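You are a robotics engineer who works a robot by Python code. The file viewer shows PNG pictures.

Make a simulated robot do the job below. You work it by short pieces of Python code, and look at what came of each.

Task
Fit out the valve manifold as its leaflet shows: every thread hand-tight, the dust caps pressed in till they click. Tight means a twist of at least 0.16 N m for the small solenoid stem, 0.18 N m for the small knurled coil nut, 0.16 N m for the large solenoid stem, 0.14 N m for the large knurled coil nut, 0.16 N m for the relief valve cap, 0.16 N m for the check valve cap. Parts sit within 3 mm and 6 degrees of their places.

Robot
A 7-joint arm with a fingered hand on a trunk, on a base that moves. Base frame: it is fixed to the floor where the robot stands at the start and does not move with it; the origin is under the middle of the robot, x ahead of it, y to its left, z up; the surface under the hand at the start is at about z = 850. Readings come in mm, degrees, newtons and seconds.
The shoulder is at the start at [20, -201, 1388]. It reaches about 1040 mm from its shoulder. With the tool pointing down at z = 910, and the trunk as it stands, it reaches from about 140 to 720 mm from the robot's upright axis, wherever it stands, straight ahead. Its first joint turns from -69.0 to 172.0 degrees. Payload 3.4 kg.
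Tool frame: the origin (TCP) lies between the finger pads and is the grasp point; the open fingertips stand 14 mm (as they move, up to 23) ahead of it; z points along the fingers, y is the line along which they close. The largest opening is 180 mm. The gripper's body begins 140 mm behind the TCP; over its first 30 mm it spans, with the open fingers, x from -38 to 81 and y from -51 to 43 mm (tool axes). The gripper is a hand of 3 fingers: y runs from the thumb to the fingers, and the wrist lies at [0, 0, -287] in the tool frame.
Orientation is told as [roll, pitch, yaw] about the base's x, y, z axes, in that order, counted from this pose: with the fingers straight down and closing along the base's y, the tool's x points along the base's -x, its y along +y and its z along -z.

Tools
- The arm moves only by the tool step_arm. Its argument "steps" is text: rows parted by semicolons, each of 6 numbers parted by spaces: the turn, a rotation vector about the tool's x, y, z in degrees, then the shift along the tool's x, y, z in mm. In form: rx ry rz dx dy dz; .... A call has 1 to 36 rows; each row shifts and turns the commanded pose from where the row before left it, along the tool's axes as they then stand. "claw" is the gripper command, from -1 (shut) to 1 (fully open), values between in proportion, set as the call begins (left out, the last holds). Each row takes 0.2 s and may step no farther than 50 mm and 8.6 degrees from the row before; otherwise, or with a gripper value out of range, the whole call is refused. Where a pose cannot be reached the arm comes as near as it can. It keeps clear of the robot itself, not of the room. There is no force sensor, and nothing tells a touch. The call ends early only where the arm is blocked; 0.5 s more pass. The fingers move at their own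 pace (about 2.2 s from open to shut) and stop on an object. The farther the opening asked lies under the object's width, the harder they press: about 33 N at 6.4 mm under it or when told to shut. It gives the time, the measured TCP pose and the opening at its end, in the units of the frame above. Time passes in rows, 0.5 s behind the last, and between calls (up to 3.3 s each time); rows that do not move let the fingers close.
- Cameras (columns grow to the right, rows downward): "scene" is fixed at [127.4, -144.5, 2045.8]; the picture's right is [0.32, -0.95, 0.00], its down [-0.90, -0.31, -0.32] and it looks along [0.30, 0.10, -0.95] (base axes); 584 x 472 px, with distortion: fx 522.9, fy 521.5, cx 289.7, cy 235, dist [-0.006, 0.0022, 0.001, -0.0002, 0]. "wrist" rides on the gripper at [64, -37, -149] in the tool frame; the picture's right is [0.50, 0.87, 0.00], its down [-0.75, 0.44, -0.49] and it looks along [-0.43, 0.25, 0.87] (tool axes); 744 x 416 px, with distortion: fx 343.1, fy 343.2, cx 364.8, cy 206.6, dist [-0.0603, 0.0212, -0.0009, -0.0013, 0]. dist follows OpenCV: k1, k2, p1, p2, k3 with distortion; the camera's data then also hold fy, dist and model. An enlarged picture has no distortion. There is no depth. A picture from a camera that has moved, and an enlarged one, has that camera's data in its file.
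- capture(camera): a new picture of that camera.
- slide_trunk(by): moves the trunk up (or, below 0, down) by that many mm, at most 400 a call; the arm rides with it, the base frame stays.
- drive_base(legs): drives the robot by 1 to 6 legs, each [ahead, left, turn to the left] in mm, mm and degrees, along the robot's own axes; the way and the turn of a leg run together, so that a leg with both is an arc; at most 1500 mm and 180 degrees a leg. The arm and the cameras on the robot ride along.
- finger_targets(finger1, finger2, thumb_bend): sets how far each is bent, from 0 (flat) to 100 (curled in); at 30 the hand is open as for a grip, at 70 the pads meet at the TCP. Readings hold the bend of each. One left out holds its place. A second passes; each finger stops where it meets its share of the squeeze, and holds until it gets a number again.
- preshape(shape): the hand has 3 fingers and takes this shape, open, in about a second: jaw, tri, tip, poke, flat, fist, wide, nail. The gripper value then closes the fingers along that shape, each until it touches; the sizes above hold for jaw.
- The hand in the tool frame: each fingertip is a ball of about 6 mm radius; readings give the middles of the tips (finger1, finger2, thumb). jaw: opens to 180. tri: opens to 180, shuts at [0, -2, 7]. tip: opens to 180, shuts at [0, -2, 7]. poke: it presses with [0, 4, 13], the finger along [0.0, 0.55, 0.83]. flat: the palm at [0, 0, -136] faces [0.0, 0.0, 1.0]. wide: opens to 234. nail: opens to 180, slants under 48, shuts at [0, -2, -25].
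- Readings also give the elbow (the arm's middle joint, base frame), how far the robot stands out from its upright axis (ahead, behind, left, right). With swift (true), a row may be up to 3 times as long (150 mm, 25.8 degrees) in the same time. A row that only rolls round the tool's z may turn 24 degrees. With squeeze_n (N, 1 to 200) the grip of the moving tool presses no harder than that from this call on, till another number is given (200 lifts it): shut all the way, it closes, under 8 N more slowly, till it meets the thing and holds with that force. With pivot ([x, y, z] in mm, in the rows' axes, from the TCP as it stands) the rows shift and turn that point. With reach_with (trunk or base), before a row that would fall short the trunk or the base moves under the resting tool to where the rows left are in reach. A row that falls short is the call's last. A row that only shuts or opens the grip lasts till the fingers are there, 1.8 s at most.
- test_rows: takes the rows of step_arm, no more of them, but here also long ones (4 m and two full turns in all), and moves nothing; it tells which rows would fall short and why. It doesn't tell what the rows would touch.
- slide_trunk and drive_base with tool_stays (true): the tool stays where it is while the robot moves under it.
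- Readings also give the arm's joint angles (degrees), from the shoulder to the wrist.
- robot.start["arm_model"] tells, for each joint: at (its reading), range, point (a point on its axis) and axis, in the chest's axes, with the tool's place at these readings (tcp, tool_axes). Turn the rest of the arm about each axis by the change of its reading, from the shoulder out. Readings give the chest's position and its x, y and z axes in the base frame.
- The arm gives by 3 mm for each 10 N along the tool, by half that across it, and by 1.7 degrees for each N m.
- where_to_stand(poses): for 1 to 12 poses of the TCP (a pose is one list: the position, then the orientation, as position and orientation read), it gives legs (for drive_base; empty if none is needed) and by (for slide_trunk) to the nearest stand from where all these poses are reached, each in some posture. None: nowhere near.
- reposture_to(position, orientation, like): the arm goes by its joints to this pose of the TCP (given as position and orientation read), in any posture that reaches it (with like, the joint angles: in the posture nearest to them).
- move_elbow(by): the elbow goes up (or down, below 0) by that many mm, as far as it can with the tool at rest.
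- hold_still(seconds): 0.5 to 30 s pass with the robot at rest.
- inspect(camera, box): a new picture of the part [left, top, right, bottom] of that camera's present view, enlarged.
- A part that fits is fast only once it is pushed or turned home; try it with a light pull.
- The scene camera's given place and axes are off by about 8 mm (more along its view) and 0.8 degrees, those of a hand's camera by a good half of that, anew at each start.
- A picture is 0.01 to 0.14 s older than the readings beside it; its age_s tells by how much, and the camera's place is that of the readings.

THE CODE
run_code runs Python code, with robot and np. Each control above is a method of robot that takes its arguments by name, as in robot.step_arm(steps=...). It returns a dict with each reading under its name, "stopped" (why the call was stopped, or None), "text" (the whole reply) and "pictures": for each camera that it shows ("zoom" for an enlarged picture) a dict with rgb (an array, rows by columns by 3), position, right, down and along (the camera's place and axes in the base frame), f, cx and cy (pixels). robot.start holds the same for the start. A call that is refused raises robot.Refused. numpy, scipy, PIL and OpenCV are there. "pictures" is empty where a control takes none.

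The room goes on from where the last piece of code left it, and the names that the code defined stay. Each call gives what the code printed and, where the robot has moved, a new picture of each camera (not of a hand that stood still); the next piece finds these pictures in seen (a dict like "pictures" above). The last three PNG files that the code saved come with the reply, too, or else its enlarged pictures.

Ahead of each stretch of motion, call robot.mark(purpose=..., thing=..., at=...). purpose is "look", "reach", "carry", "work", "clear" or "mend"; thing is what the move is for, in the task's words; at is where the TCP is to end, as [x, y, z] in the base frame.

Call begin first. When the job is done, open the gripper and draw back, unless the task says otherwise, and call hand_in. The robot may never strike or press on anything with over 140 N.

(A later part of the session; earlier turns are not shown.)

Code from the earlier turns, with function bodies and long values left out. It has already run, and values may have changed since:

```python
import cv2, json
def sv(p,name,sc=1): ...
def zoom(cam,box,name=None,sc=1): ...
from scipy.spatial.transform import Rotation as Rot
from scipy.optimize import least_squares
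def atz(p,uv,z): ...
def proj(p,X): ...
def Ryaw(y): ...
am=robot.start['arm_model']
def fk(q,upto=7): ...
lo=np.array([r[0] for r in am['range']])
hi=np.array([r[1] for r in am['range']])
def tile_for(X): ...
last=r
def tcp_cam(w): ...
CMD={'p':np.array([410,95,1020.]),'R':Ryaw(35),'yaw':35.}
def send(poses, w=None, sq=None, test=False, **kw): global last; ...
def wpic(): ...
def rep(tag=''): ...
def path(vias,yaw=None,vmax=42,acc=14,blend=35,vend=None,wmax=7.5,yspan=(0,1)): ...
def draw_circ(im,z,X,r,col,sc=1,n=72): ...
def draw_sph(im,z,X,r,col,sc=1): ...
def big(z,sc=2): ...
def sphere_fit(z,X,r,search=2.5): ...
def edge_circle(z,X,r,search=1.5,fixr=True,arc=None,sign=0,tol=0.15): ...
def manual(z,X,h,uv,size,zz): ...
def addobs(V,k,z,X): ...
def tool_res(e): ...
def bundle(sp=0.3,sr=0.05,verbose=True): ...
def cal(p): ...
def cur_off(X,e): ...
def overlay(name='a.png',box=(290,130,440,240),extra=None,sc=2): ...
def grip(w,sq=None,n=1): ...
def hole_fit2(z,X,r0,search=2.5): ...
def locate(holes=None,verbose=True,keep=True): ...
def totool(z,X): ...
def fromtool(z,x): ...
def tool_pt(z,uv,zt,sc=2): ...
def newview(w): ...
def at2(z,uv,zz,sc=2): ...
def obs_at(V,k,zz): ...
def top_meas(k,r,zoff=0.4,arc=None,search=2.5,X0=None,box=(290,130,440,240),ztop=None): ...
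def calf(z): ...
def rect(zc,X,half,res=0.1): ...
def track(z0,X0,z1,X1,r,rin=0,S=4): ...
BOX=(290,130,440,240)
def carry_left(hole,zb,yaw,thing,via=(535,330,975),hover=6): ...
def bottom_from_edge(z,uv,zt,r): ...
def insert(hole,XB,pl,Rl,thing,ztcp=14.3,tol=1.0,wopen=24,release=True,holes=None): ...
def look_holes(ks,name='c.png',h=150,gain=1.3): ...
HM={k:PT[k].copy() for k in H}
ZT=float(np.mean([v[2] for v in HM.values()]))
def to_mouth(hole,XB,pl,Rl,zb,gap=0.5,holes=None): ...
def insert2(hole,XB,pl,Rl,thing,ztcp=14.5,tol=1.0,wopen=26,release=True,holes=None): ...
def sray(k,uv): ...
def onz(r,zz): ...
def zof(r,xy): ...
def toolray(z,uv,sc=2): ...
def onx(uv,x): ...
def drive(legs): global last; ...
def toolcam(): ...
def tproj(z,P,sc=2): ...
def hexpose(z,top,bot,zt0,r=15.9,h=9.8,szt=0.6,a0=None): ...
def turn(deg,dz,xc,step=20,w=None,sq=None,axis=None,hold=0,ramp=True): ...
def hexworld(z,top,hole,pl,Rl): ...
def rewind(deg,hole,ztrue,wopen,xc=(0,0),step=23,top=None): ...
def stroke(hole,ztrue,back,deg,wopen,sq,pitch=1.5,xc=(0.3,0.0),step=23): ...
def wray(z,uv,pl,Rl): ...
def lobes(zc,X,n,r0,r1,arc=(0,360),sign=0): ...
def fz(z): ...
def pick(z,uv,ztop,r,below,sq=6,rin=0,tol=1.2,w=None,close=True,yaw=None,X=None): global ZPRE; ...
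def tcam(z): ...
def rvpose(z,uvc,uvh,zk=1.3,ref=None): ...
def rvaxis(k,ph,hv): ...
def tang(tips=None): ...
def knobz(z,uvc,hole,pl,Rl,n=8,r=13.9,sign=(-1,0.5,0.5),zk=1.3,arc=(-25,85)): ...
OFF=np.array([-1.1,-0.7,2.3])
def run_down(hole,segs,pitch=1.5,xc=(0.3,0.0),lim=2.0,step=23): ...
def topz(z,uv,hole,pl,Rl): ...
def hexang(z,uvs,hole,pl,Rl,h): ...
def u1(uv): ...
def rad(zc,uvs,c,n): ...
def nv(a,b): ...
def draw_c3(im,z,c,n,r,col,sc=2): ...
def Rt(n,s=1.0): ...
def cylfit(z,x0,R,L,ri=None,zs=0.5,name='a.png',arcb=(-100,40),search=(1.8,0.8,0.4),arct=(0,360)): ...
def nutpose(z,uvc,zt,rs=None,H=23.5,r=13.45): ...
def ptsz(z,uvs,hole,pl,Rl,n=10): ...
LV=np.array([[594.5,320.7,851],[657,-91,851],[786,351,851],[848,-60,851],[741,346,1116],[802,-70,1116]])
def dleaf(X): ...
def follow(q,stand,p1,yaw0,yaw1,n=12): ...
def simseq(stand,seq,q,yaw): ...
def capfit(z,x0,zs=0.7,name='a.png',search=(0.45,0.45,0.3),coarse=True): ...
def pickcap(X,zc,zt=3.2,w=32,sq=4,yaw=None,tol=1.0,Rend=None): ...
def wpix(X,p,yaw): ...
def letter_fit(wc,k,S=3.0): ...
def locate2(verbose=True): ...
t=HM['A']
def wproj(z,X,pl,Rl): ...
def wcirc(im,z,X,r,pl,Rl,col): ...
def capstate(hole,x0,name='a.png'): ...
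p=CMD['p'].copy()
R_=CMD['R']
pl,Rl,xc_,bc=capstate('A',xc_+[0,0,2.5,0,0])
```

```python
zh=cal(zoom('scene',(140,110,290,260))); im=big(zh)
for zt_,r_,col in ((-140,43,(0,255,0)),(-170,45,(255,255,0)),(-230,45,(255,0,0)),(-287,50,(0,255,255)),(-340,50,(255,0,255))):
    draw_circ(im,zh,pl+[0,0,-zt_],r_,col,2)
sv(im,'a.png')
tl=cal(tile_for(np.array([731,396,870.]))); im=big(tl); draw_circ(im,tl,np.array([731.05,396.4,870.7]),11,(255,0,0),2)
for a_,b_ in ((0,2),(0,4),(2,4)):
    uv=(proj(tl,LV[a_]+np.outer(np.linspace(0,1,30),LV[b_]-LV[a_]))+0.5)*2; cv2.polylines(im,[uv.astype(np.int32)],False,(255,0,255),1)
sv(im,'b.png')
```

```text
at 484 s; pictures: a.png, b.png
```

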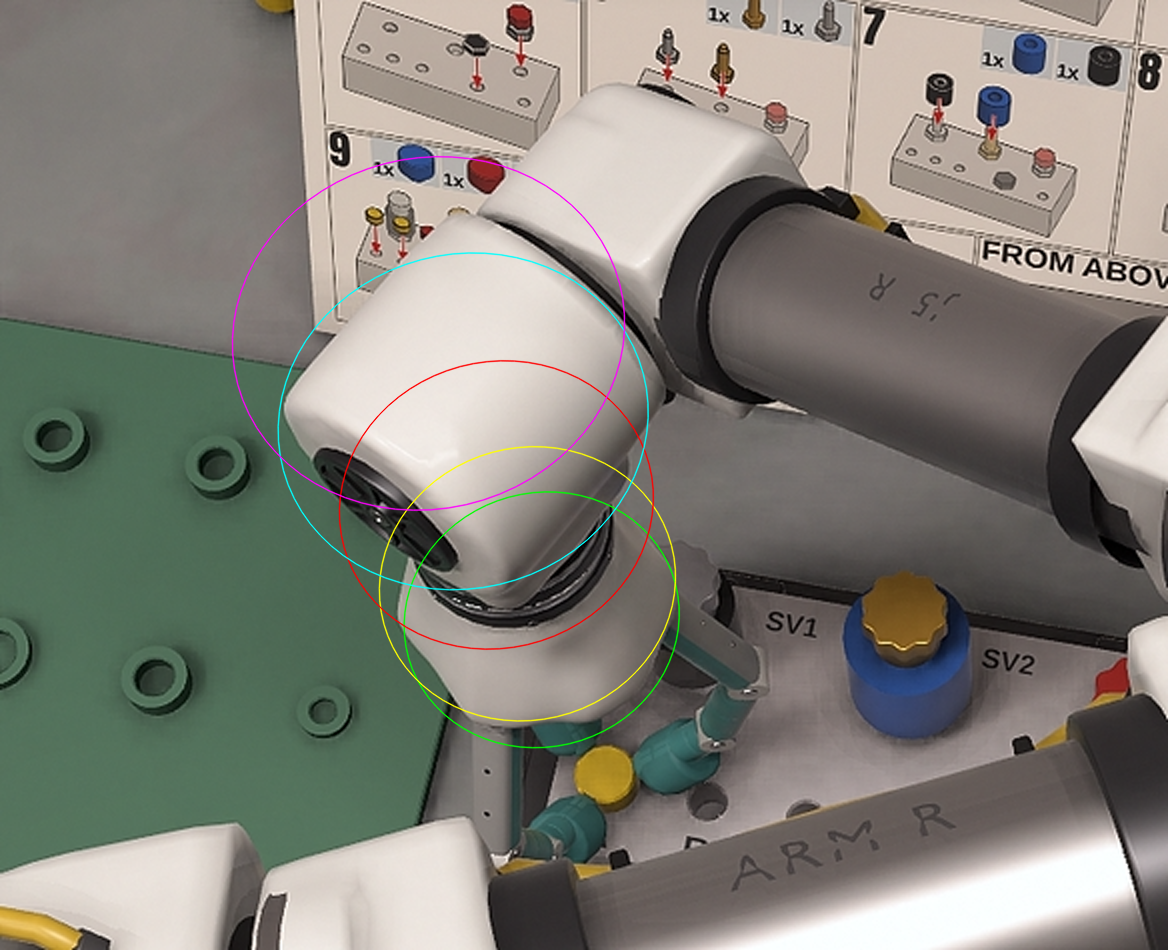

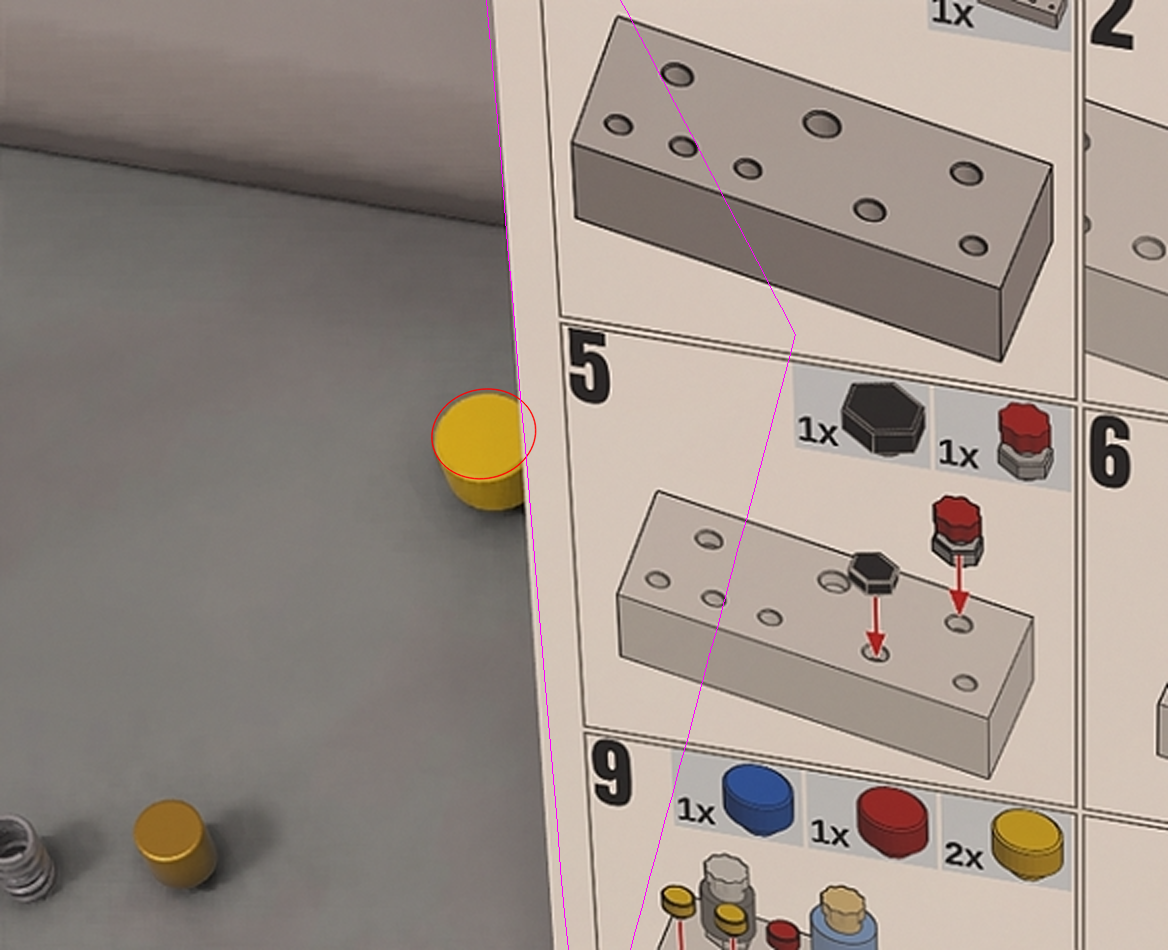

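```python
def fkall(q,stand):
    Rc=Rot.from_euler('z',stand[2],degrees=True).as_matrix(); o=np.array([stand[0],stand[1],1387.5]); R=np.eye(3); t_=np.zeros(3); P=[]; A=[]
    for i in range(7):
        a=np.array(am['axis'][i]); a=a/np.linalg.norm(a); p=np.array(am['point'][i]); P.append(Rc@(R@p+t_)+o); A.append(Rc@R@a)
        Ri=Rot.from_rotvec(a*np.radians(q[i]-am['at'][i])).as_matrix(); t_=R@(p-Ri@p)+t_; R=R@Ri
    return P,A
def simposes(poses,tipR=23):
    stand=last['robot x, y, heading']; q=np.array(last['joint angles'],float)
    Rc=Rot.from_euler('z',stand[2],degrees=True).as_matrix(); o=np.array([stand[0],stand[1],1387.5])
    for p,R in poses:
        pc=Rc.T@(p-o); Rr=Rc.T@R; q0=q.copy()
        q=least_squares(lambda q:np.r_[fk(q)[0]-pc,300*Rot.from_matrix(fk(q)[1]@Rr.T).as_rotvec(),0.02*(q-q0)],np.clip(q,lo+0.01,hi-0.01),bounds=(lo,hi)).x
        P,A=fkall(q,stand); W=p-287*R[:,2]; sh=W-P[5]; E=P[4]+A[4]*((P[5]-P[4])@A[4])+sh; d6=(E-W)/np.linalg.norm(E-W)
        arm=min([dleaf(E+(P[4]-E)*u)-33 for u in np.linspace(0,1,8)]+[dleaf(W+d6*u)-36 for u in (-20,0,30,64,80)])
        body=min([dleaf(p-R[:,2]*h)-43 for h in (140,170)]+[dleaf(p-R[:,2]*h)-30 for h in (200,240)]+[dleaf(p+R@np.array([64,-37,-149.]))-28])
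        fing=min(dleaf(p+R@np.array([(tipR+s_)*np.cos(a),(tipR+s_)*np.sin(a),zt_]))-11 for a in np.radians([30,150,270]) for s_,zt_ in ((10,-3),(23,-40),(38,-70),(25,-105)))
        print(np.round(p),'arm %.0f body %.0f fingers %.0f'%(arm,body,fing),np.round(q))
nY=np.array([np.sin(np.radians(3))*np.cos(np.radians(98.6)),np.sin(np.radians(3))*np.sin(np.radians(98.6)),np.cos(np.radians(3))])
OFF[:]=[-1.8,-0.5,2.0]
Y2=np.array([731.2,395.9,870.7]); H2=Y2+27*nY-OFF; p=CMD['p'].copy()
V=[(p[0],p[1],985),(480,340,975),(650,428,940),H2+[0,6,24],H2]
poses,y1=path(V,189,blend=45,acc=10,vend=6,yspan=(0.15,0.62)); N=len(poses); ss=np.clip((np.arange(N)-0.4*N)/(0.35*N),0,1)
poses=[(q,Rt(nY,s_)@B) for (q,B),s_ in zip(poses,ss)]
simposes(poses+[(Y2+3*nY,poses[-1][1])]); print(send(poses,test=True))
```

```text
[439. 130. 945.] arm 247 body 186 fingers 176 [  54.   98.  -86.  127. -106.   62.   14.]
[439. 130. 960.] arm 255 body 193 fingers 183 [  55.   99.  -84.  129. -105.   64.   13.]
[441. 142. 979.] arm 261 body 199 fingers 189 [  57.   98.  -82.  130. -103.   68.   13.]
[448. 175. 983.] arm 251 body 190 fingers 183 [  58.   92.  -80.  129. -103.   72.   13.]
[455. 214. 981.] arm 237 body 178 fingers 172 [  60.   85.  -79.  126. -104.   76.   13.]
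[463. 253. 979.] arm 224 body 165 fingers 160 [  61.   78.  -79.  123. -104.   79.   11.]
[471. 292. 977.] arm 211 body 153 fingers 145 [  63.   71.  -79.  120. -105.   81.    8.]
[484. 329. 974.] arm 194 body 141 fingers 125 [  64.   65.  -79.  115. -105.   83.    4.]
[512. 356. 968.] arm 169 body 123 fingers 96 [  65.   61.  -79.  108. -104.   83.   -4.]
[547. 374. 961.] arm 141 body 106 fingers 67 [  66.   57.  -79.  100. -104.   83.  -13.]
[581. 392. 954.] arm 118 body 99 fingers 47 [  67.   53.  -80.   91. -104.   83.  -22.]
[616. 410. 947.] arm 101 body 79 fingers 44 [  68.   49.  -80.   82. -104.   83.  -30.]
[651. 420. 939.] arm 87 body 62 fingers 49 [  69.   45.  -80.   73. -104.   83.  -36.]
[682. 418. 932.] arm 77 body 46 fingers 43 [  69.   43.  -80.   66. -103.   82.  -41.]
[706. 411. 926.] arm 72 body 35 fingers 34 [  69.   42.  -79.   60. -103.   81.  -46.]
[724. 405. 918.] arm 66 body 26 fingers 24 [  69.   41.  -79.   55. -103.   80.  -49.]
[733. 401. 908.] arm 57 body 20 fingers 19 [  68.   40.  -79.   52. -103.   79.  -51.]
[733. 399. 899.] arm 48 body 18 fingers 17 [  68.   40.  -79.   51. -103.   78.  -52.]
[733. 398. 896.] arm 45 body 17 fingers 16 [  67.   40.  -79.   51. -103.   78.  -52.]
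[731. 396. 874.] arm 25 body 16 fingers 15 [  66.   39.  -79.   49. -103.   76.  -53.]
every row is in reach
fingertips at the last pose, as now bent (base frame): [[748.0, 389.0, 893.0], [719.0, 385.0, 892.0], [730.0, 409.0, 891.0]]
at 484 s; pictures: scene, wrist
```

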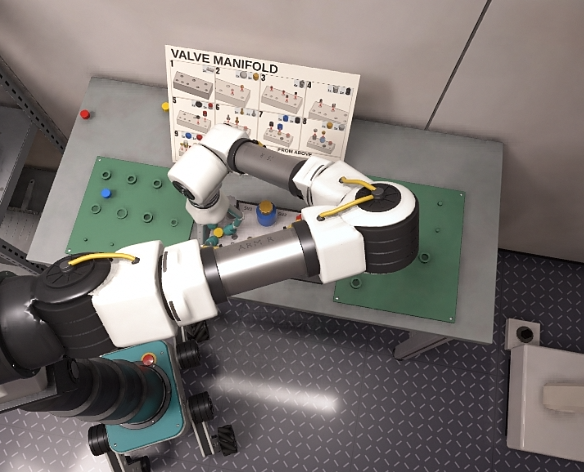

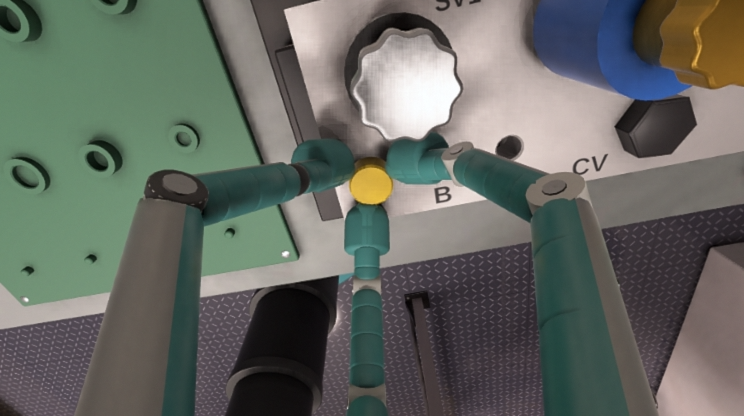

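```python
robot.mark(purpose='clear',thing='yellow dust cap',at=[434.5,127.4,975.0])
grip(33,sq=4); pl,Rl,_,_=capstate('A',xc_,name='b.png')
V=[(p[0]-1,p[1],975),(432,235,975),(520,385,960),(650,428,940),H2+[0,6,24],H2]
poses,y1=path(V,189,blend=45,acc=10,vend=6,yspan=(0.22,0.66)); N=len(poses); ss=np.clip((np.arange(N)-0.45*N)/(0.3*N),0,1)
poses=[(q,Rt(nY,s_)@B) for (q,B),s_ in zip(poses,ss)]
simposes(poses[2:-3:2]); print(send(poses,test=True))
robot.mark(purpose='reach',thing='second yellow dust cap',at=[731.2,395.9,874.0])
send(poses); CMD['yaw']=y1; rep(); z=overlay(box=(290,105,440,215))
```

```text
locate {'L3': 0.88, 'L7': 0.99, 'SV1': np.float64(0.64)} corr [-0.18  0.07 -0.32  0.04 -0.13  0.  ] sd [0.24 0.14 0.41] cost 3.5 
   true-cmd [-2.52 -0.6   0.99] rot [ 0.18 -0.28 -0.03]
top [-0.62  3.28  6.11] tilt deg [-0.6  -0.18] bottom [-0.83  3.22 26.11] inliers 0.77 of 170
   plug end [-0.36  0.17 -8.6 ] top by size 11.40 by axis 12.05 side 0.08 tilt [-0.12  0.67] tcp 17.53
[437. 150. 973.] arm 259 body 199 fingers 189 [  56.   97.  -83.  130. -104.   68.   16.]
[436. 224. 974.] arm 246 body 190 fingers 181 [  59.   83.  -81.  129. -106.   76.   23.]
[468. 296. 969.] arm 208 body 150 fingers 145 [  63.   70.  -80.  119. -105.   80.   15.]
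[510. 364. 962.] arm 166 body 121 fingers 97 [  66.   59.  -80.  107. -105.   82.    2.]
[577. 404. 951.] arm 120 body 104 fingers 55 [  68.   52.  -81.   91. -104.   82.  -18.]
[651. 421. 939.] arm 87 body 63 fingers 50 [  69.   45.  -81.   73. -103.   82.  -36.]
[706. 411. 926.] arm 72 body 35 fingers 34 [  70.   42.  -80.   60. -103.   81.  -46.]
every row is in reach
fingertips at the last pose, as now bent (base frame): [[754.0, 387.0, 892.0], [714.0, 381.0, 892.0], [729.0, 419.0, 890.0]]
 t 489.8 cmd [732.79 397.8  895.66] dev [-1.31 -0.23  3.95] rot [ 1.08 -3.5   0.68] read [-1.69  0.4   5.14] 
   w 31.0 tips [[19.9, 10.8, 7.8], [-19.7, 11.9, 8.3], [0.3, -23.3, 8.7]] q [68.5, 43.0, -81.7, 60.0, -105.0, 75.5, -45.9] yaw 189
at 490 s; pictures: scene, wrist, b.png, a.png
```

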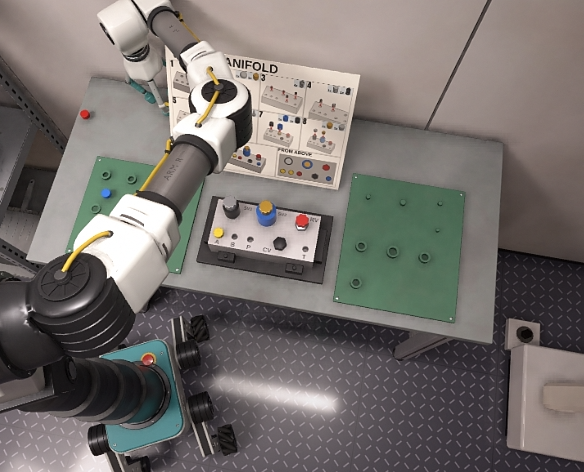

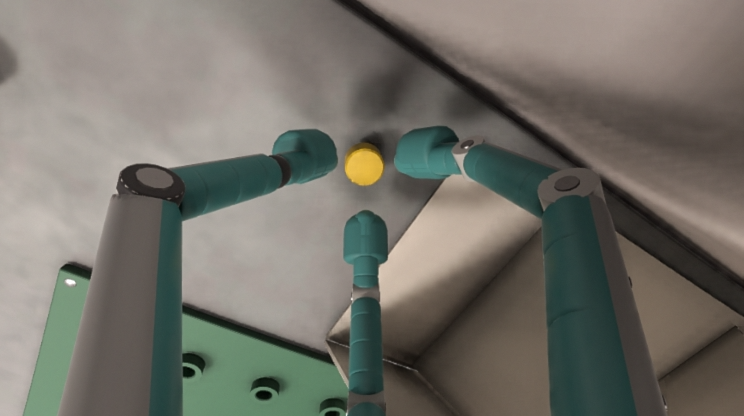

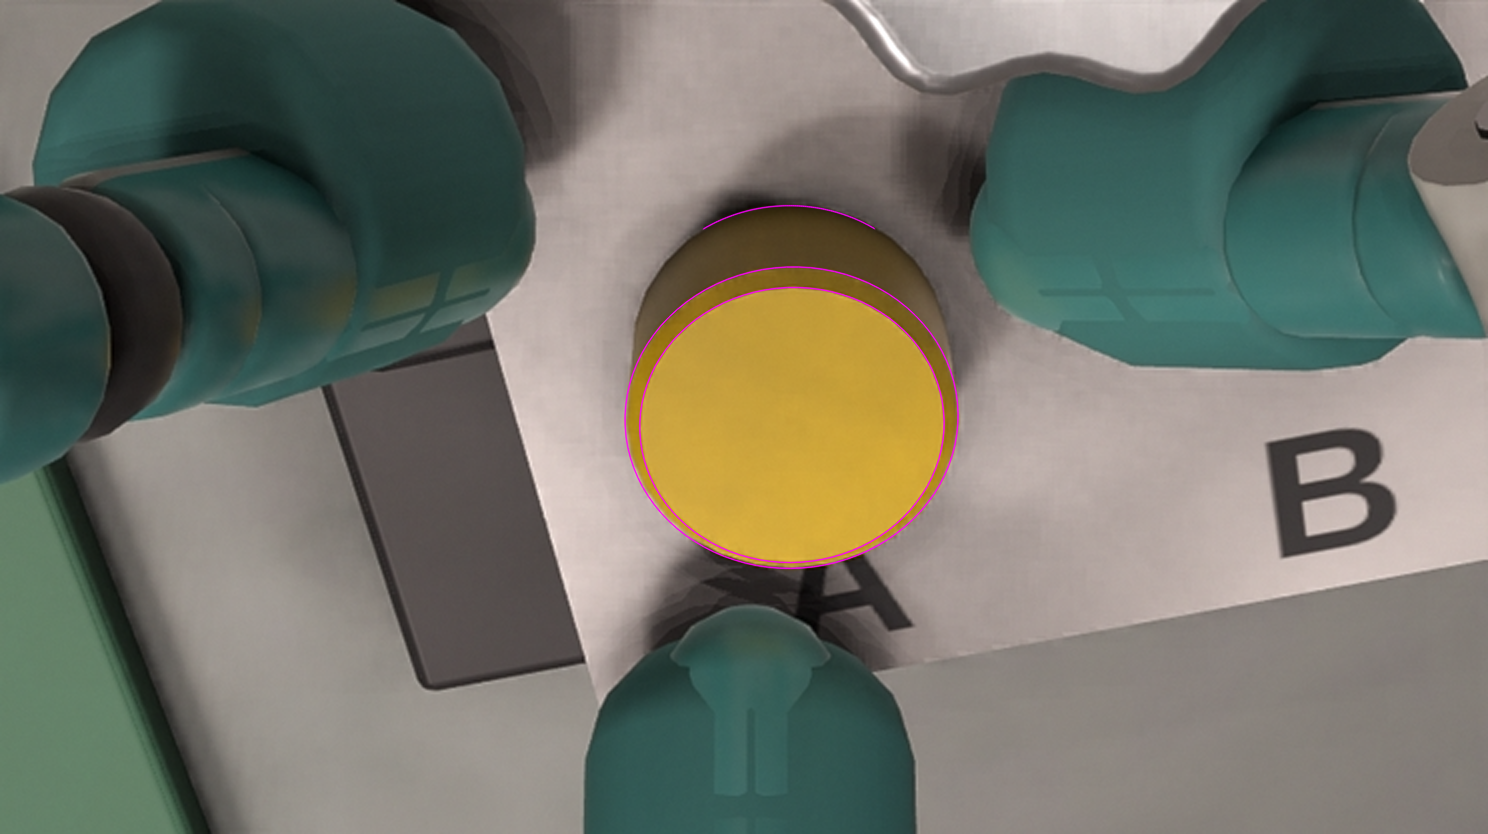

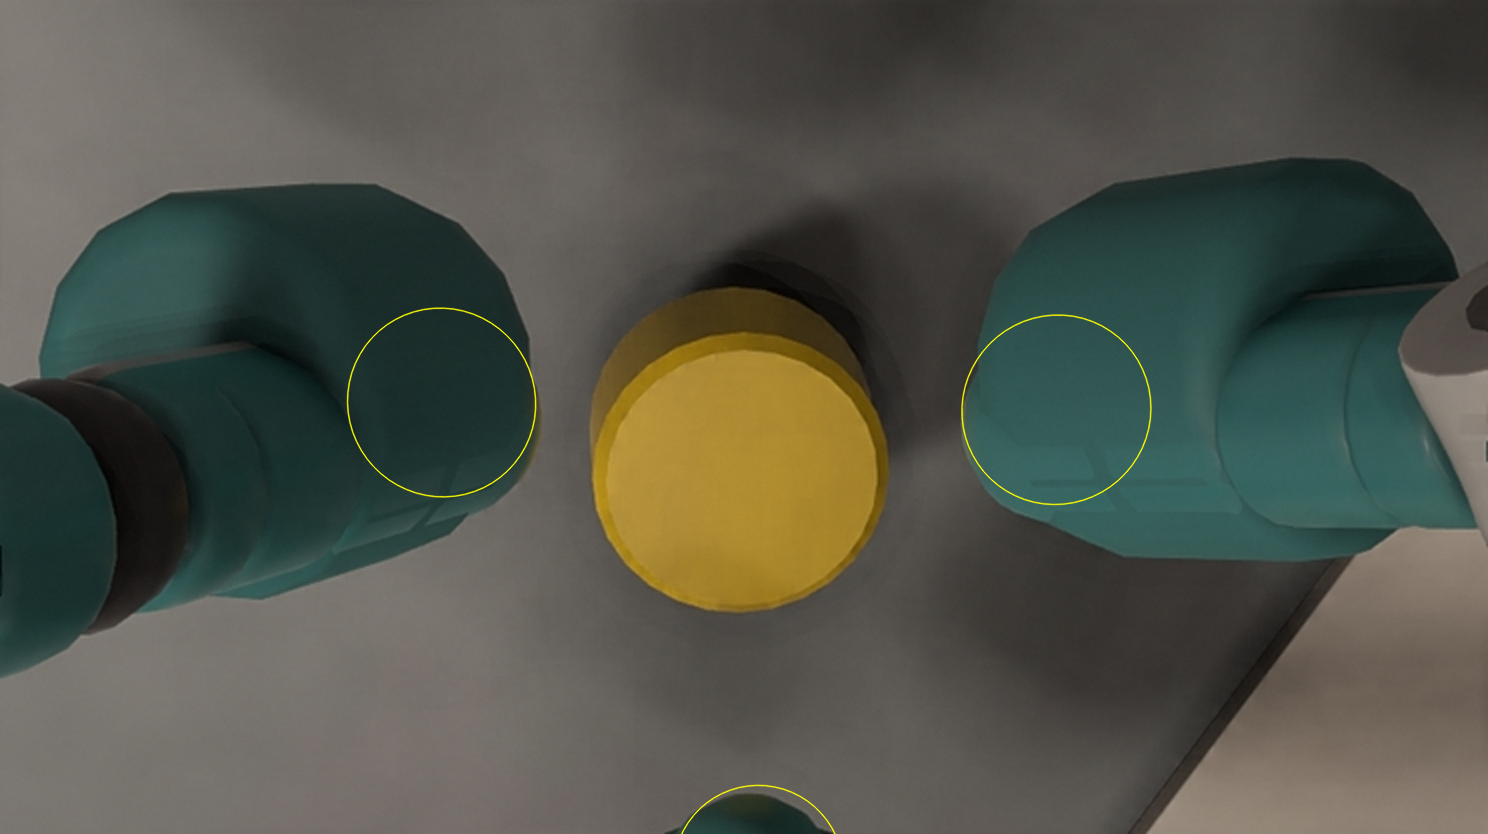

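```python
wc=cal(wpic()); print(last['text'])
Wl=np.array([atz(wc,uv,850.7) for uv in [(345,3),(440,66),(520,122),(700,268),(740,300)]]); print(Wl)
pa,Ra=tcp_cam(wpic()); q=np.array(last['joint angles']); P,A=fkall(q,last['robot x, y, heading']); W=pa-287*Ra[:,2]; E=P[4]+A[4]*((P[5]-P[4])@A[4])+W-P[5]
print('wrist',W,'model',P[5],'end housing',E,'camera',wc['position'],'tool z',Ra[:,2])
zh=cal(zoom('scene',(60,0,230,130))); im=big(zh); draw_sph(im,zh,np.array(wc['position']),20,(255,0,0),2); draw_sph(im,zh,E,35,(0,255,0),2); draw_sph(im,zh,W,35,(0,255,255),2); sv(im,'b.png')
sv(zoom('wrist',(330,0,744,416)),'c.png',2)
```

```text
clock: 489.8
position: [731.1, 398.2, 900.8]
orientation: [2.5, 3.6, -170.2]
gripper_width: 31.0
shape: jaw
bend: [63.0, 62.0, 63.0]
fingertips: [[19.9, 10.8, 7.8], [-19.7, 11.9, 8.3], [0.3, -23.3, 8.7]]
joint angles: [68.5, 43.0, -81.7, 60.0, -105.0, 75.5, -45.9]
elbow: [527.9, 115.0, 1283.6]
joints allow a turn about the tool's z of: [220.0, -120.0]
trunk travel left (down, up): [-494.0, 49.0]
robot x, y, heading: [26.7, 299.8, 35.5]
stands out: [726.0, 285.0, 256.0, 516.0]
chest position: [29.3, 294.6, 1389.8]
chest axes: [[0.8142, 0.5805, -0.0024], [-0.5805, 0.8142, 0.0029], [0.0036, -0.0009, 1.0]]
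[[788.73 454.35 850.7 ]
 [798.42 395.43 850.7 ]
 [807.83 334.66 850.7 ]
 [831.87 113.63 850.7 ]
 [839.5   42.14 850.7 ]]
wrist [ 711.57  406.88 1185.77] model [ 704.72  415.73 1191.04] end housing [ 764.87  367.65 1191.31] camera [ 776.63  449.59 1048.82] tool z [ 0.07 -0.03 -1.  ]
at 490 s; pictures: b.png, c.png
```

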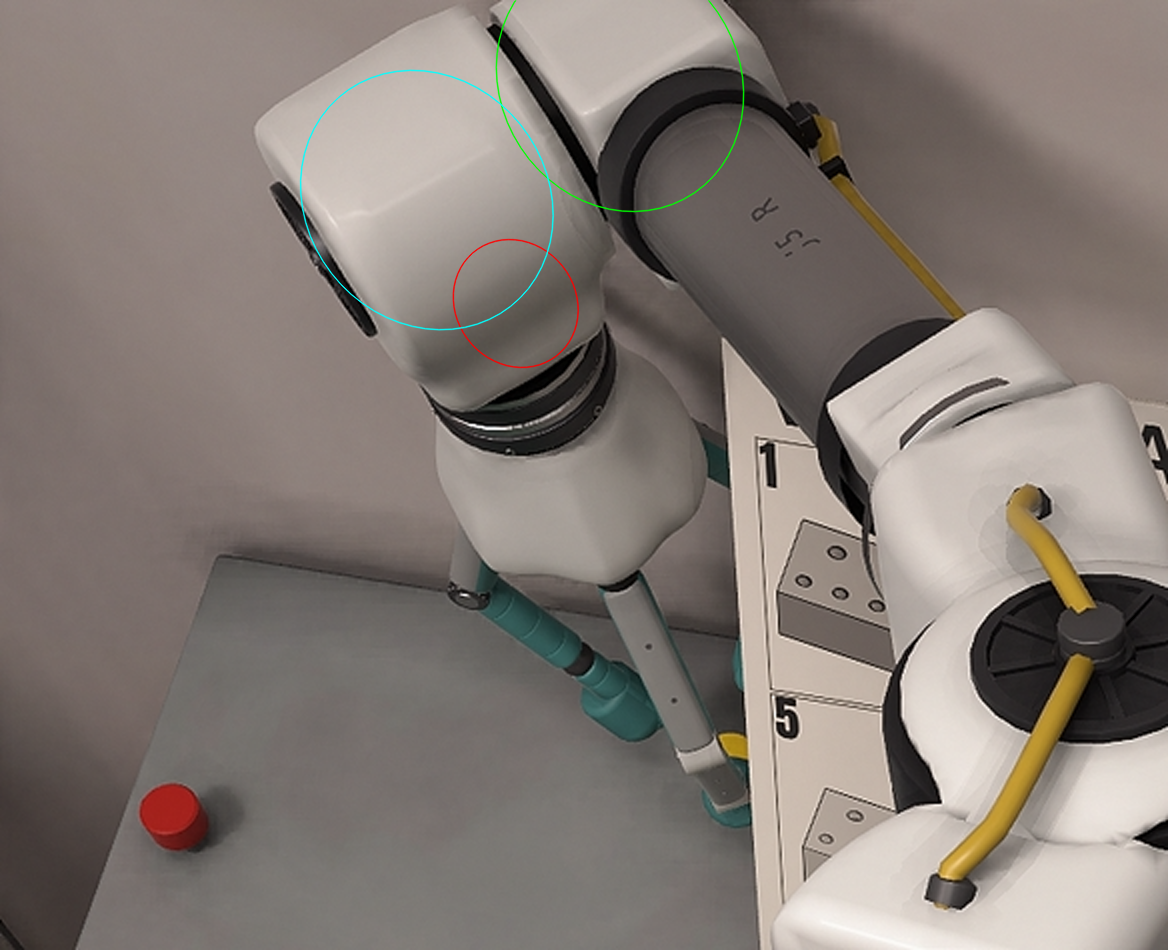

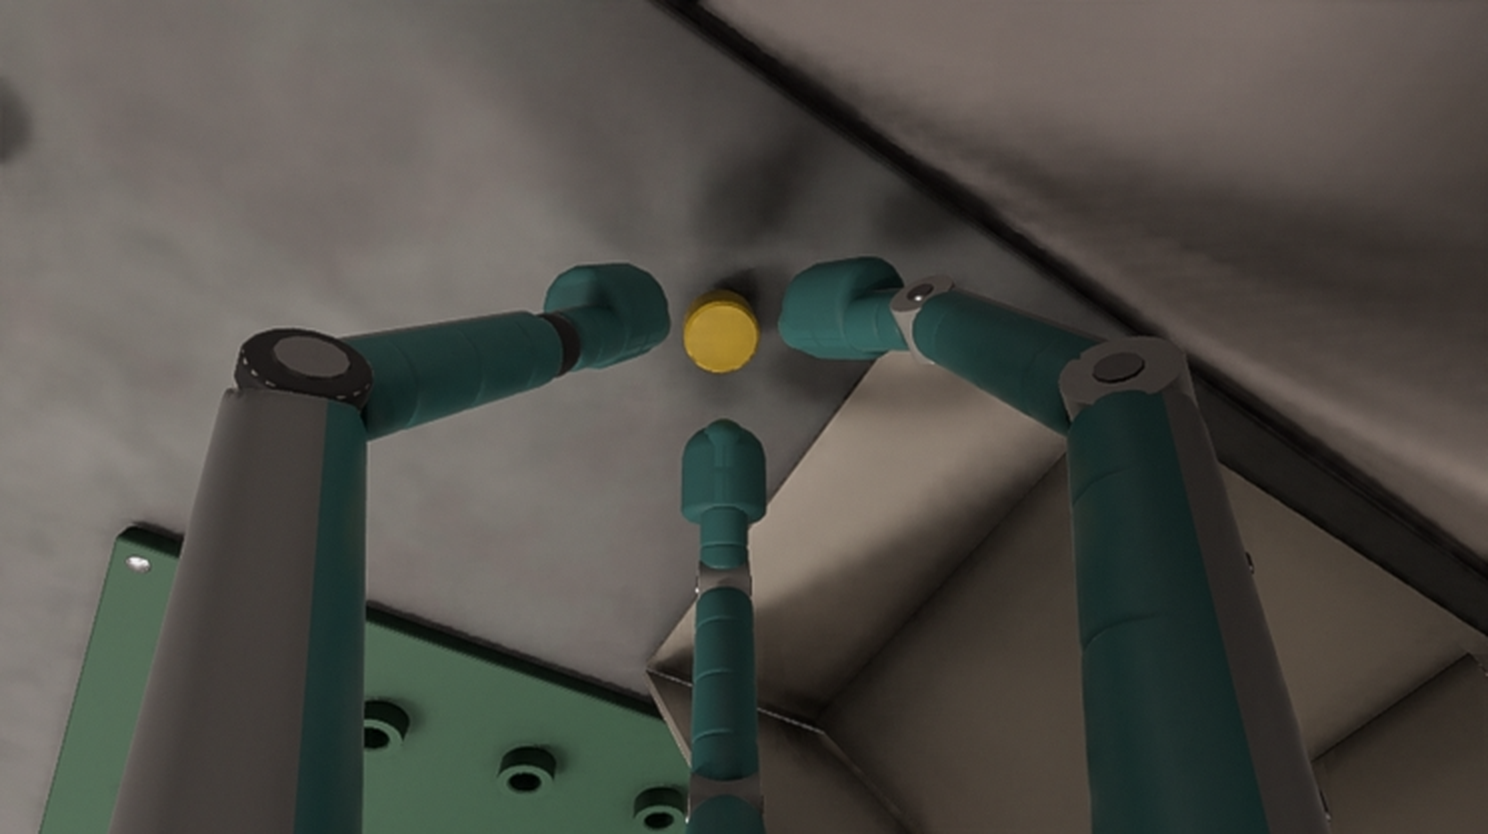

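```python
uw=np.array([np.cos(np.radians(9.1)),np.sin(np.radians(9.1)),0]); vw=np.array([-uw[1],uw[0],0])
n2=np.array([0,0,1.])-np.tan(np.radians(5.7))*uw+np.tan(np.radians(2.5))*vw; n2/=np.linalg.norm(n2)
R2=Rt(n2)@Ryaw(199); OFF[:]=[-1.3,-0.4,2.6]; H3=Y2+24*n2-OFF
from scipy.spatial.transform import Slerp
def slerp_poses(p1,R1,fs):
    sl=Slerp([0,1],Rot.from_matrix([CMD['R'],R1])); return [(CMD['p']+(p1-CMD['p'])*f,sl(f).as_matrix()) for f in fs]
poses=slerp_poses(H3,R2,(0.35,0.75,1.0)); simposes(poses+[(Y2+3*n2,R2)],tipR=22)
robot.mark(purpose='mend',thing='second yellow dust cap',at=[float(v) for v in H3])
send(poses); CMD['yaw']=199; rep(); z=overlay(box=(290,105,440,215)); print('camera u',np.array(cal(wpic())['position'])@uw)
```

```text
[732. 398. 894.] arm 42 body 17 fingers 13 [  68.   42.  -81.   56. -103.   76.  -52.]
[731. 397. 893.] arm 38 body 16 fingers 9 [  68.   43.  -82.   59. -105.   74.  -54.]
[730. 397. 892.] arm 36 body 16 fingers 7 [  67.   44.  -82.   61. -106.   73.  -55.]
[731. 396. 874.] arm 18 body 15 fingers 6 [  66.   43.  -83.   59. -106.   71.  -55.]
 t 490.7 cmd [729.98 396.95 891.96] dev [ 0.28 -2.41  3.03] rot [-0.11 -0.05 -0.3 ] read [-0.08 -1.35  2.44] 
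   w 31.0 tips [[19.9, 10.8, 7.8], [-19.7, 11.9, 8.3], [0.3, -23.3, 8.7]] q [68.3, 44.4, -82.8, 64.0, -107.0, 74.0, -51.5] yaw 199
camera u 824.0796876421778
at 491 s; pictures: scene, wrist, a.png
```

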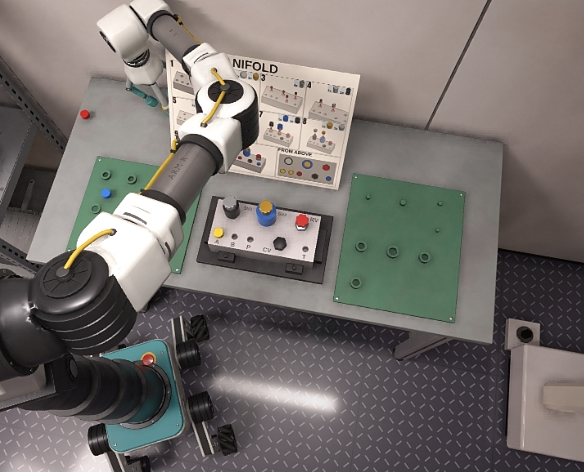

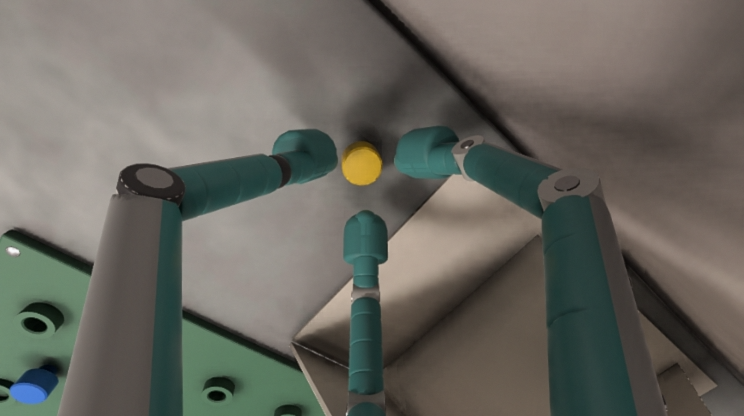

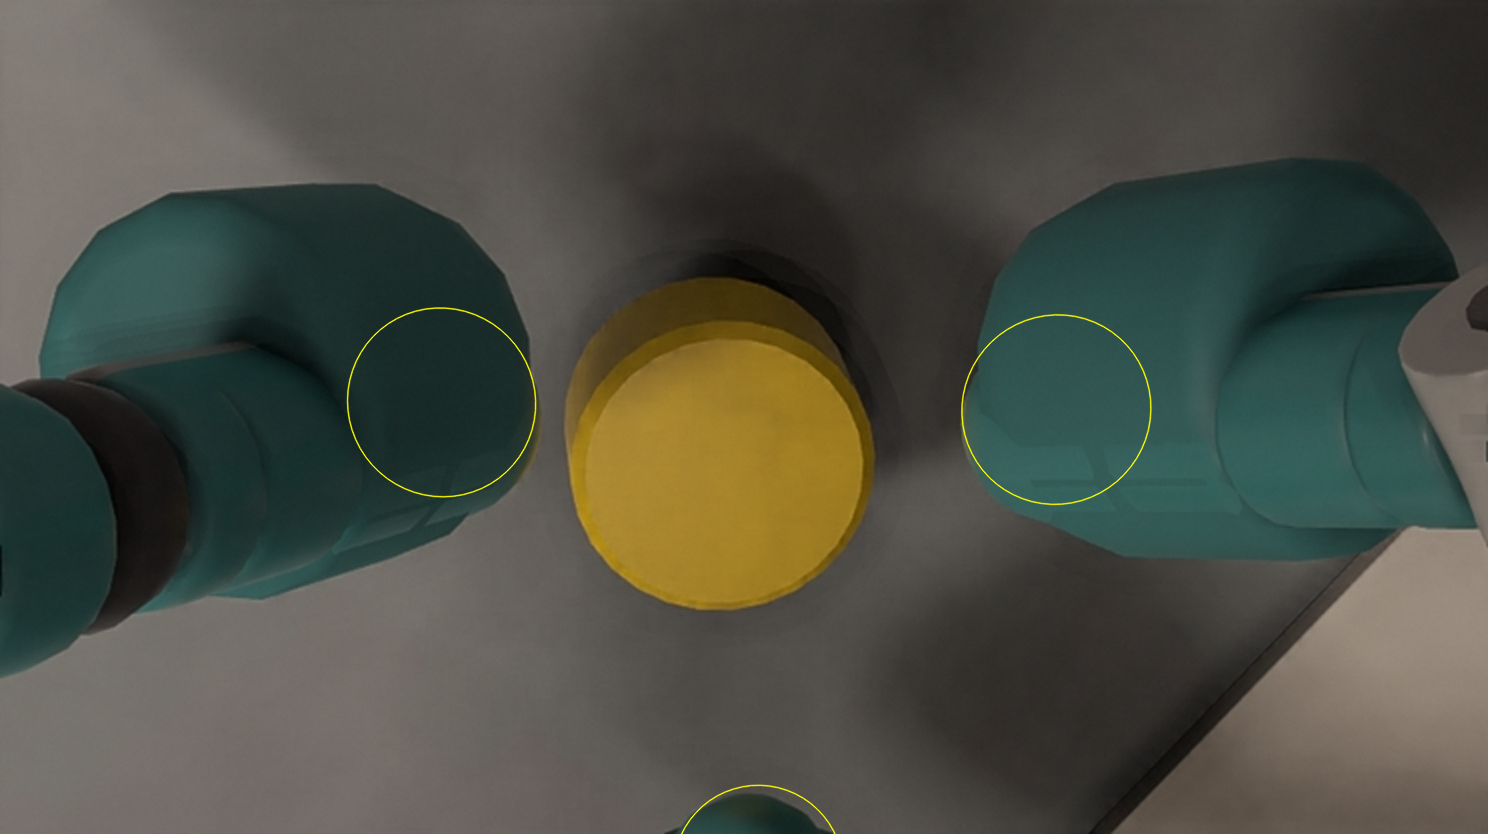

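```python
zc=calf(z); Rm=zc['tR']; x0=Rm.T@(Y2-zc['tcp']); dn=Rm.T@np.array([0,0,-1.]); print(x0,dn)
x,b=capfit(z,np.r_[x0,dn[0]/dn[2],dn[1]/dn[2]],name=None,zs=0.5); X=zc['tcp']+Rm@x[:3]; print(X)
dev=0.6*(zc['tcp']-CMD['p'])+0.4*OFF; zt=2.6
# the fingers meet the cap 4.4 mm under its top
G=X-[0,0,4.4]-R2@np.array([0,0.5,7.0])-dev
robot.mark(purpose='reach',thing='second yellow dust cap',at=[float(v) for v in G])
send(slerp_poses(G,R2,(0.15,0.45,0.75,0.93,1.0)),w=32.5); rep()
z=zoom('wrist',BOX); zc=calf(z); x0=zc['tR'].T@(X-zc['tcp']); x,b=capfit(z,np.r_[x0,x[3:]],name='b.png')
e=x[:3]+4.4*nv(x[3],x[4])-[0,0.5,7.0]; print('err',e)
if (np.hypot(*e[:2])>1.0 or abs(e[2])>1.1) and np.linalg.norm(e)<4:
    send([(CMD['p']+CMD['R']@(0.85*e),CMD['R'])]); z=zoom('wrist',BOX); zc=calf(z); x0=zc['tR'].T@(X-zc['tcp']); x,b=capfit(z,np.r_[x0,x[3:]],name='b.png'); e=x[:3]+4.4*nv(x[3],x[4])-[0,0.5,7.0]; print('err',e)
if np.hypot(*e[:2])<1.4 and abs(e[2])<1.5:
    grip(0,4); z=zoom('wrist',BOX); x,b=capfit(z,x)
rep(); xc_,bc=x,b
```

```text
[-0.84 -2.47 23.86] [-0.09 -0.06  0.99]
top [-0.53 -1.96 24.06] tilt deg [-5.19 -3.26] bottom [-2.33 -3.09 43.95] inliers 0.86 of 174
[731.68 395.51 870.56]
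 t 492.0 cmd [731.14 397.78 870.44] dev [-1.08 -1.3   1.76] rot [-0.16  0.06 -0.42] read [-0.14 -0.58  3.36] 
   w 31.0 tips [[19.9, 10.8, 7.8], [-19.7, 11.9, 8.3], [0.3, -23.3, 8.7]] q [66.8, 43.0, -82.9, 61.3, -107.3, 72.0, -52.5] yaw 199
top [0.3  0.76 2.45] tilt deg [-5.24 -3.61] bottom [-1.52 -0.49 22.33] inliers 0.92 of 179
err [-0.1  -0.01 -0.17]
top [0.15 0.7  1.79] tilt deg [-3.61 -4.25] bottom [-1.1  -0.77 21.69] inliers 0.94 of 175
 t 493.2 cmd [731.14 397.78 870.44] dev [-0.69 -0.88  2.15] rot [-0.15  0.06 -0.43] read [ 0.26 -0.18  3.66] 
   w 18.0 tips [[13.2, 7.8, 7.0], [-13.8, 8.1, 7.7], [0.0, -15.2, 6.7]] q [66.8, 42.9, -82.9, 61.2, -107.2, 72.0, -52.5] yaw 199
at 493 s; pictures: scene, wrist, b.png, a.png
```

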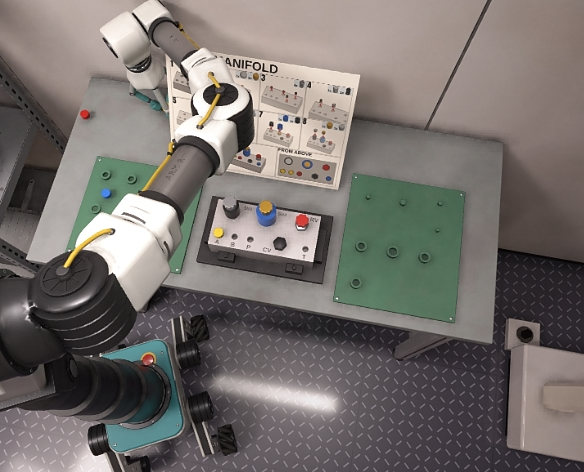

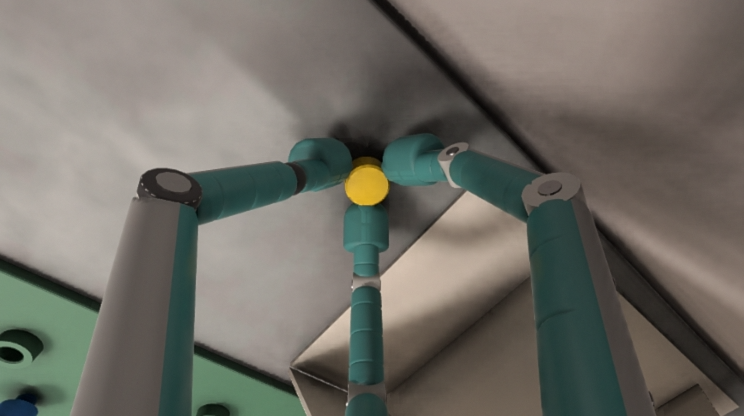

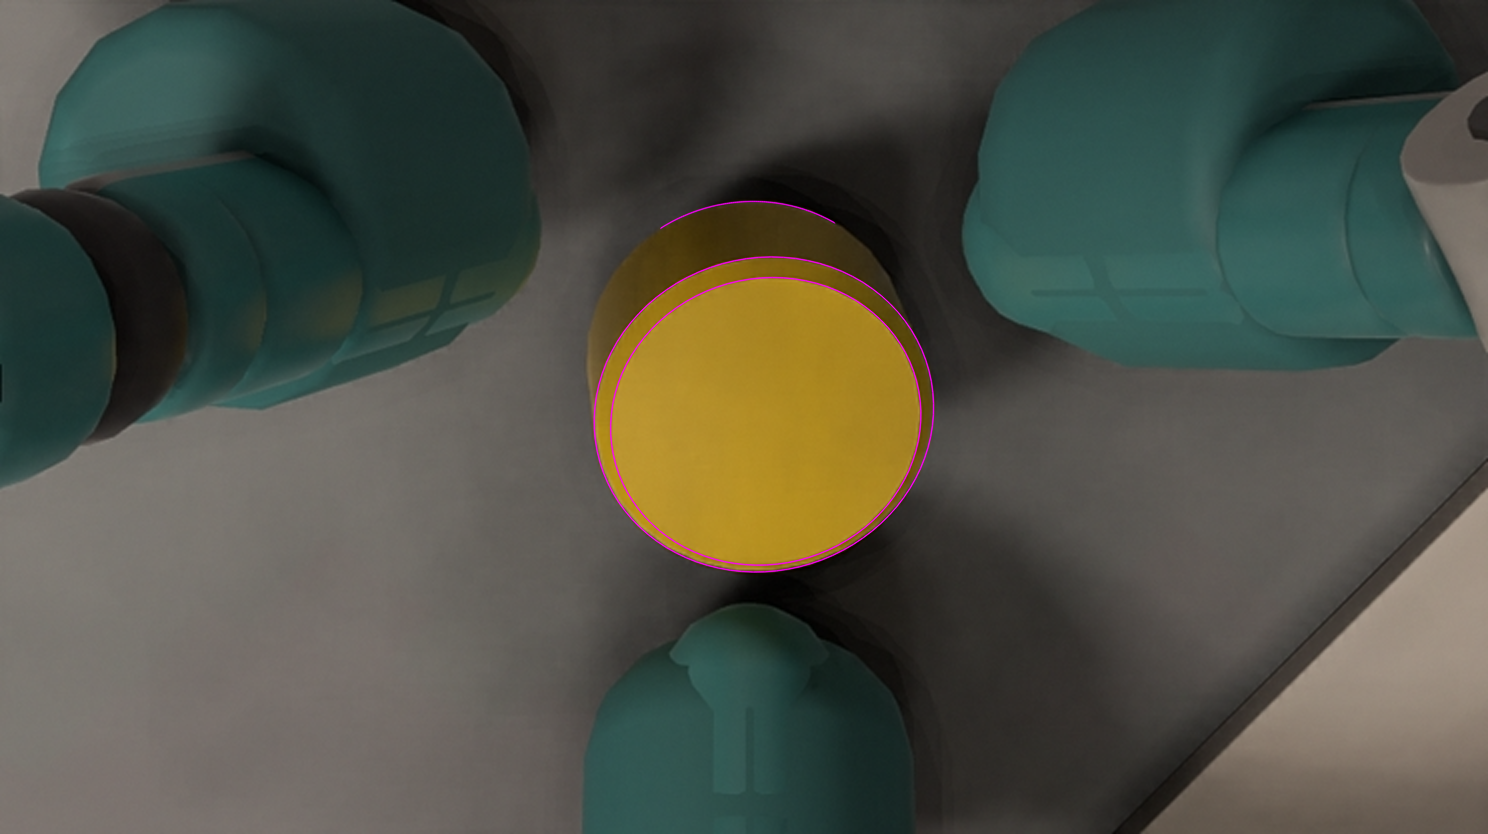

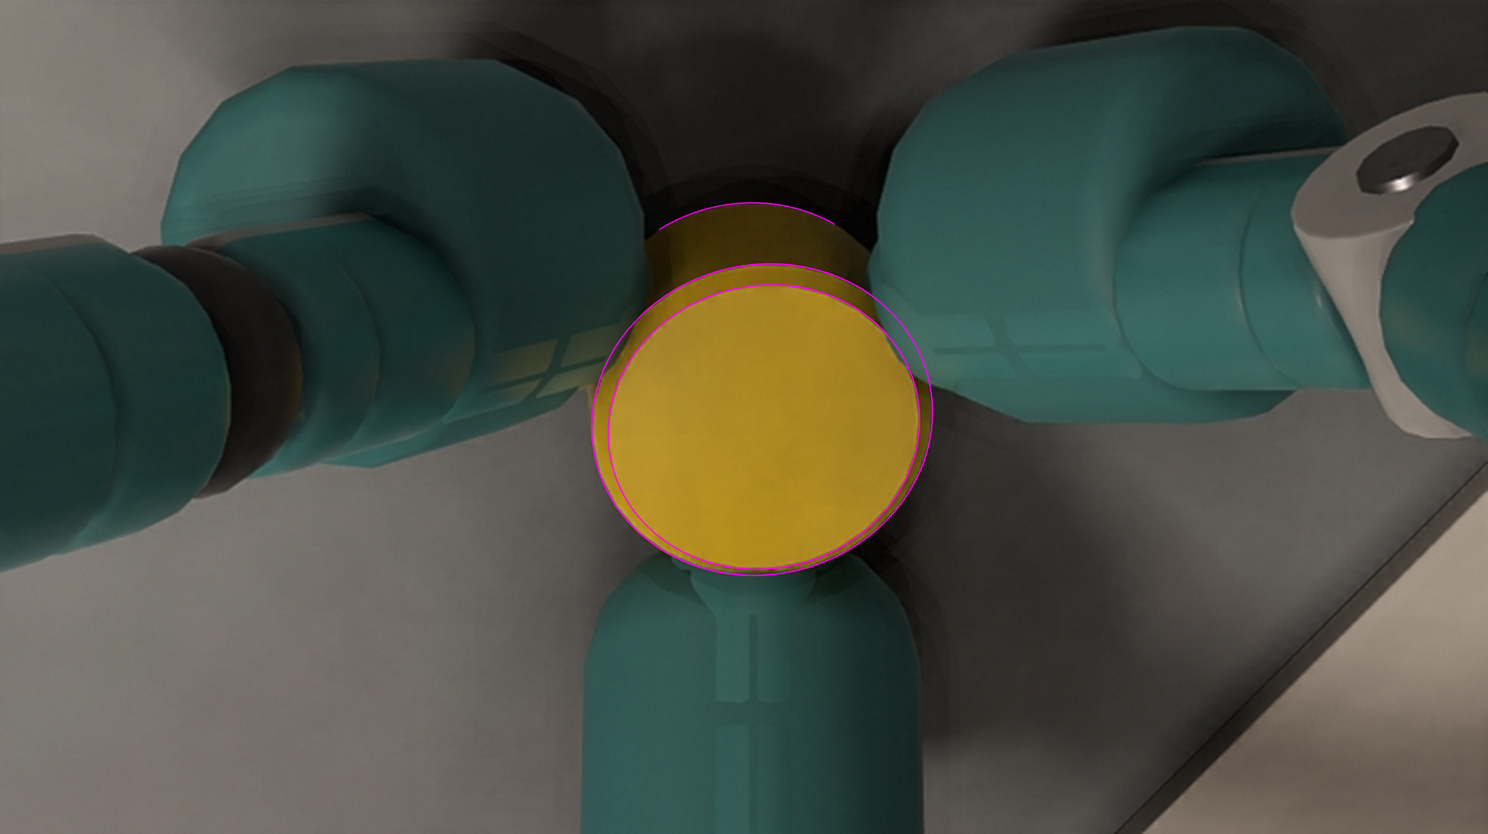

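```python
FS=[(0,7,6.3),(5,2,11.3),(9,-1.5,11.3),(13,-5,11.3),(15,-20,7.5),(19,-30,7.5),(24,-40,8),(29,-48,8),(33,-55,9),(38,-68,10),(33,-85,10),(25,-105,10)]
OBS={'coil1':('SV1',18,0,47.8),'nut1':('SV1',14.7,47,72.6),'coil2':('SV2',22.1,0,55.5),'nut2':('SV2',14.9,55,80.3),'CV':('CV',16,0,12.2),'RV':('RV',16,0,36.2),'A':('A',11,0,12)}
def clear(p,R,tipR,obs=None):
    out={}
    for k,(h,r,z0,z1) in (obs or OBS).items():
        m=1e9
        for a in np.radians([30,150,270]):
            for s_,zt_,rr in FS:
                X=p+R@np.array([(tipR+s_)*np.cos(a),(tipR+s_)*np.sin(a),zt_])-HM[h]; m=min(m,np.hypot(max(np.hypot(X[0],X[1])-r,0),max(X[2]-z1,z0-X[2],0))-rr)
        out[k]=round(m,1)
    return out
def Rin(x,f=1.0):
    a=nv(x[3],x[4]); ax=np.cross(a,[0,0,1.]); return Rot.from_rotvec(ax/np.linalg.norm(ax)*np.arccos(a[2])*f).as_matrix()
for yaw in (138,141,144,147,150):
    RB=Ryaw(yaw)@Rin(xc_,0.5); pB=HM['B']+[0,0,12]-RB@xc_[:3]
    print(yaw,clear(pB,RB,15.5),{k:v for k,v in clear(pB,RB,19.5).items() if k in('coil1','nut1','A')})
```

```text
138 {'coil1': np.float64(0.8), 'nut1': np.float64(0.3), 'coil2': np.float64(22.1), 'nut2': np.float64(22.0), 'CV': np.float64(50.2), 'RV': np.float64(90.5), 'A': np.float64(5.4)} {'coil1': np.float64(-0.4), 'nut1': np.float64(0.5), 'A': np.float64(5.4)}
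141 {'coil1': np.float64(2.7), 'nut1': np.float64(3.0), 'coil2': np.float64(20.4), 'nut2': np.float64(19.8), 'CV': np.float64(50.6), 'RV': np.float64(90.1), 'A': np.float64(4.2)} {'coil1': np.float64(1.1), 'nut1': np.float64(3.4), 'A': np.float64(4.1)}
144 {'coil1': np.float64(4.6), 'nut1': np.float64(5.7), 'coil2': np.float64(18.9), 'nut2': np.float64(17.8), 'CV': np.float64(51.2), 'RV': np.float64(89.8), 'A': np.float64(2.9)} {'coil1': np.float64(2.6), 'nut1': np.float64(6.2), 'A': np.float64(2.8)}
147 {'coil1': np.float64(6.1), 'nut1': np.float64(8.3), 'coil2': np.float64(17.6), 'nut2': np.float64(15.9), 'CV': np.float64(51.8), 'RV': np.float64(89.7), 'A': np.float64(1.6)} {'coil1': np.float64(4.2), 'nut1': np.float64(8.7), 'A': np.float64(1.5)}
150 {'coil1': np.float64(7.4), 'nut1': np.float64(11.0), 'coil2': np.float64(16.5), 'nut2': np.float64(14.2), 'CV': np.float64(52.5), 'RV': np.float64(89.8), 'A': np.float64(0.3)} {'coil1': np.float64(5.8), 'nut1': np.float64(11.1), 'A': np.float64(0.1)}
at 493 s; pictures: none, as the robot has not moved
```

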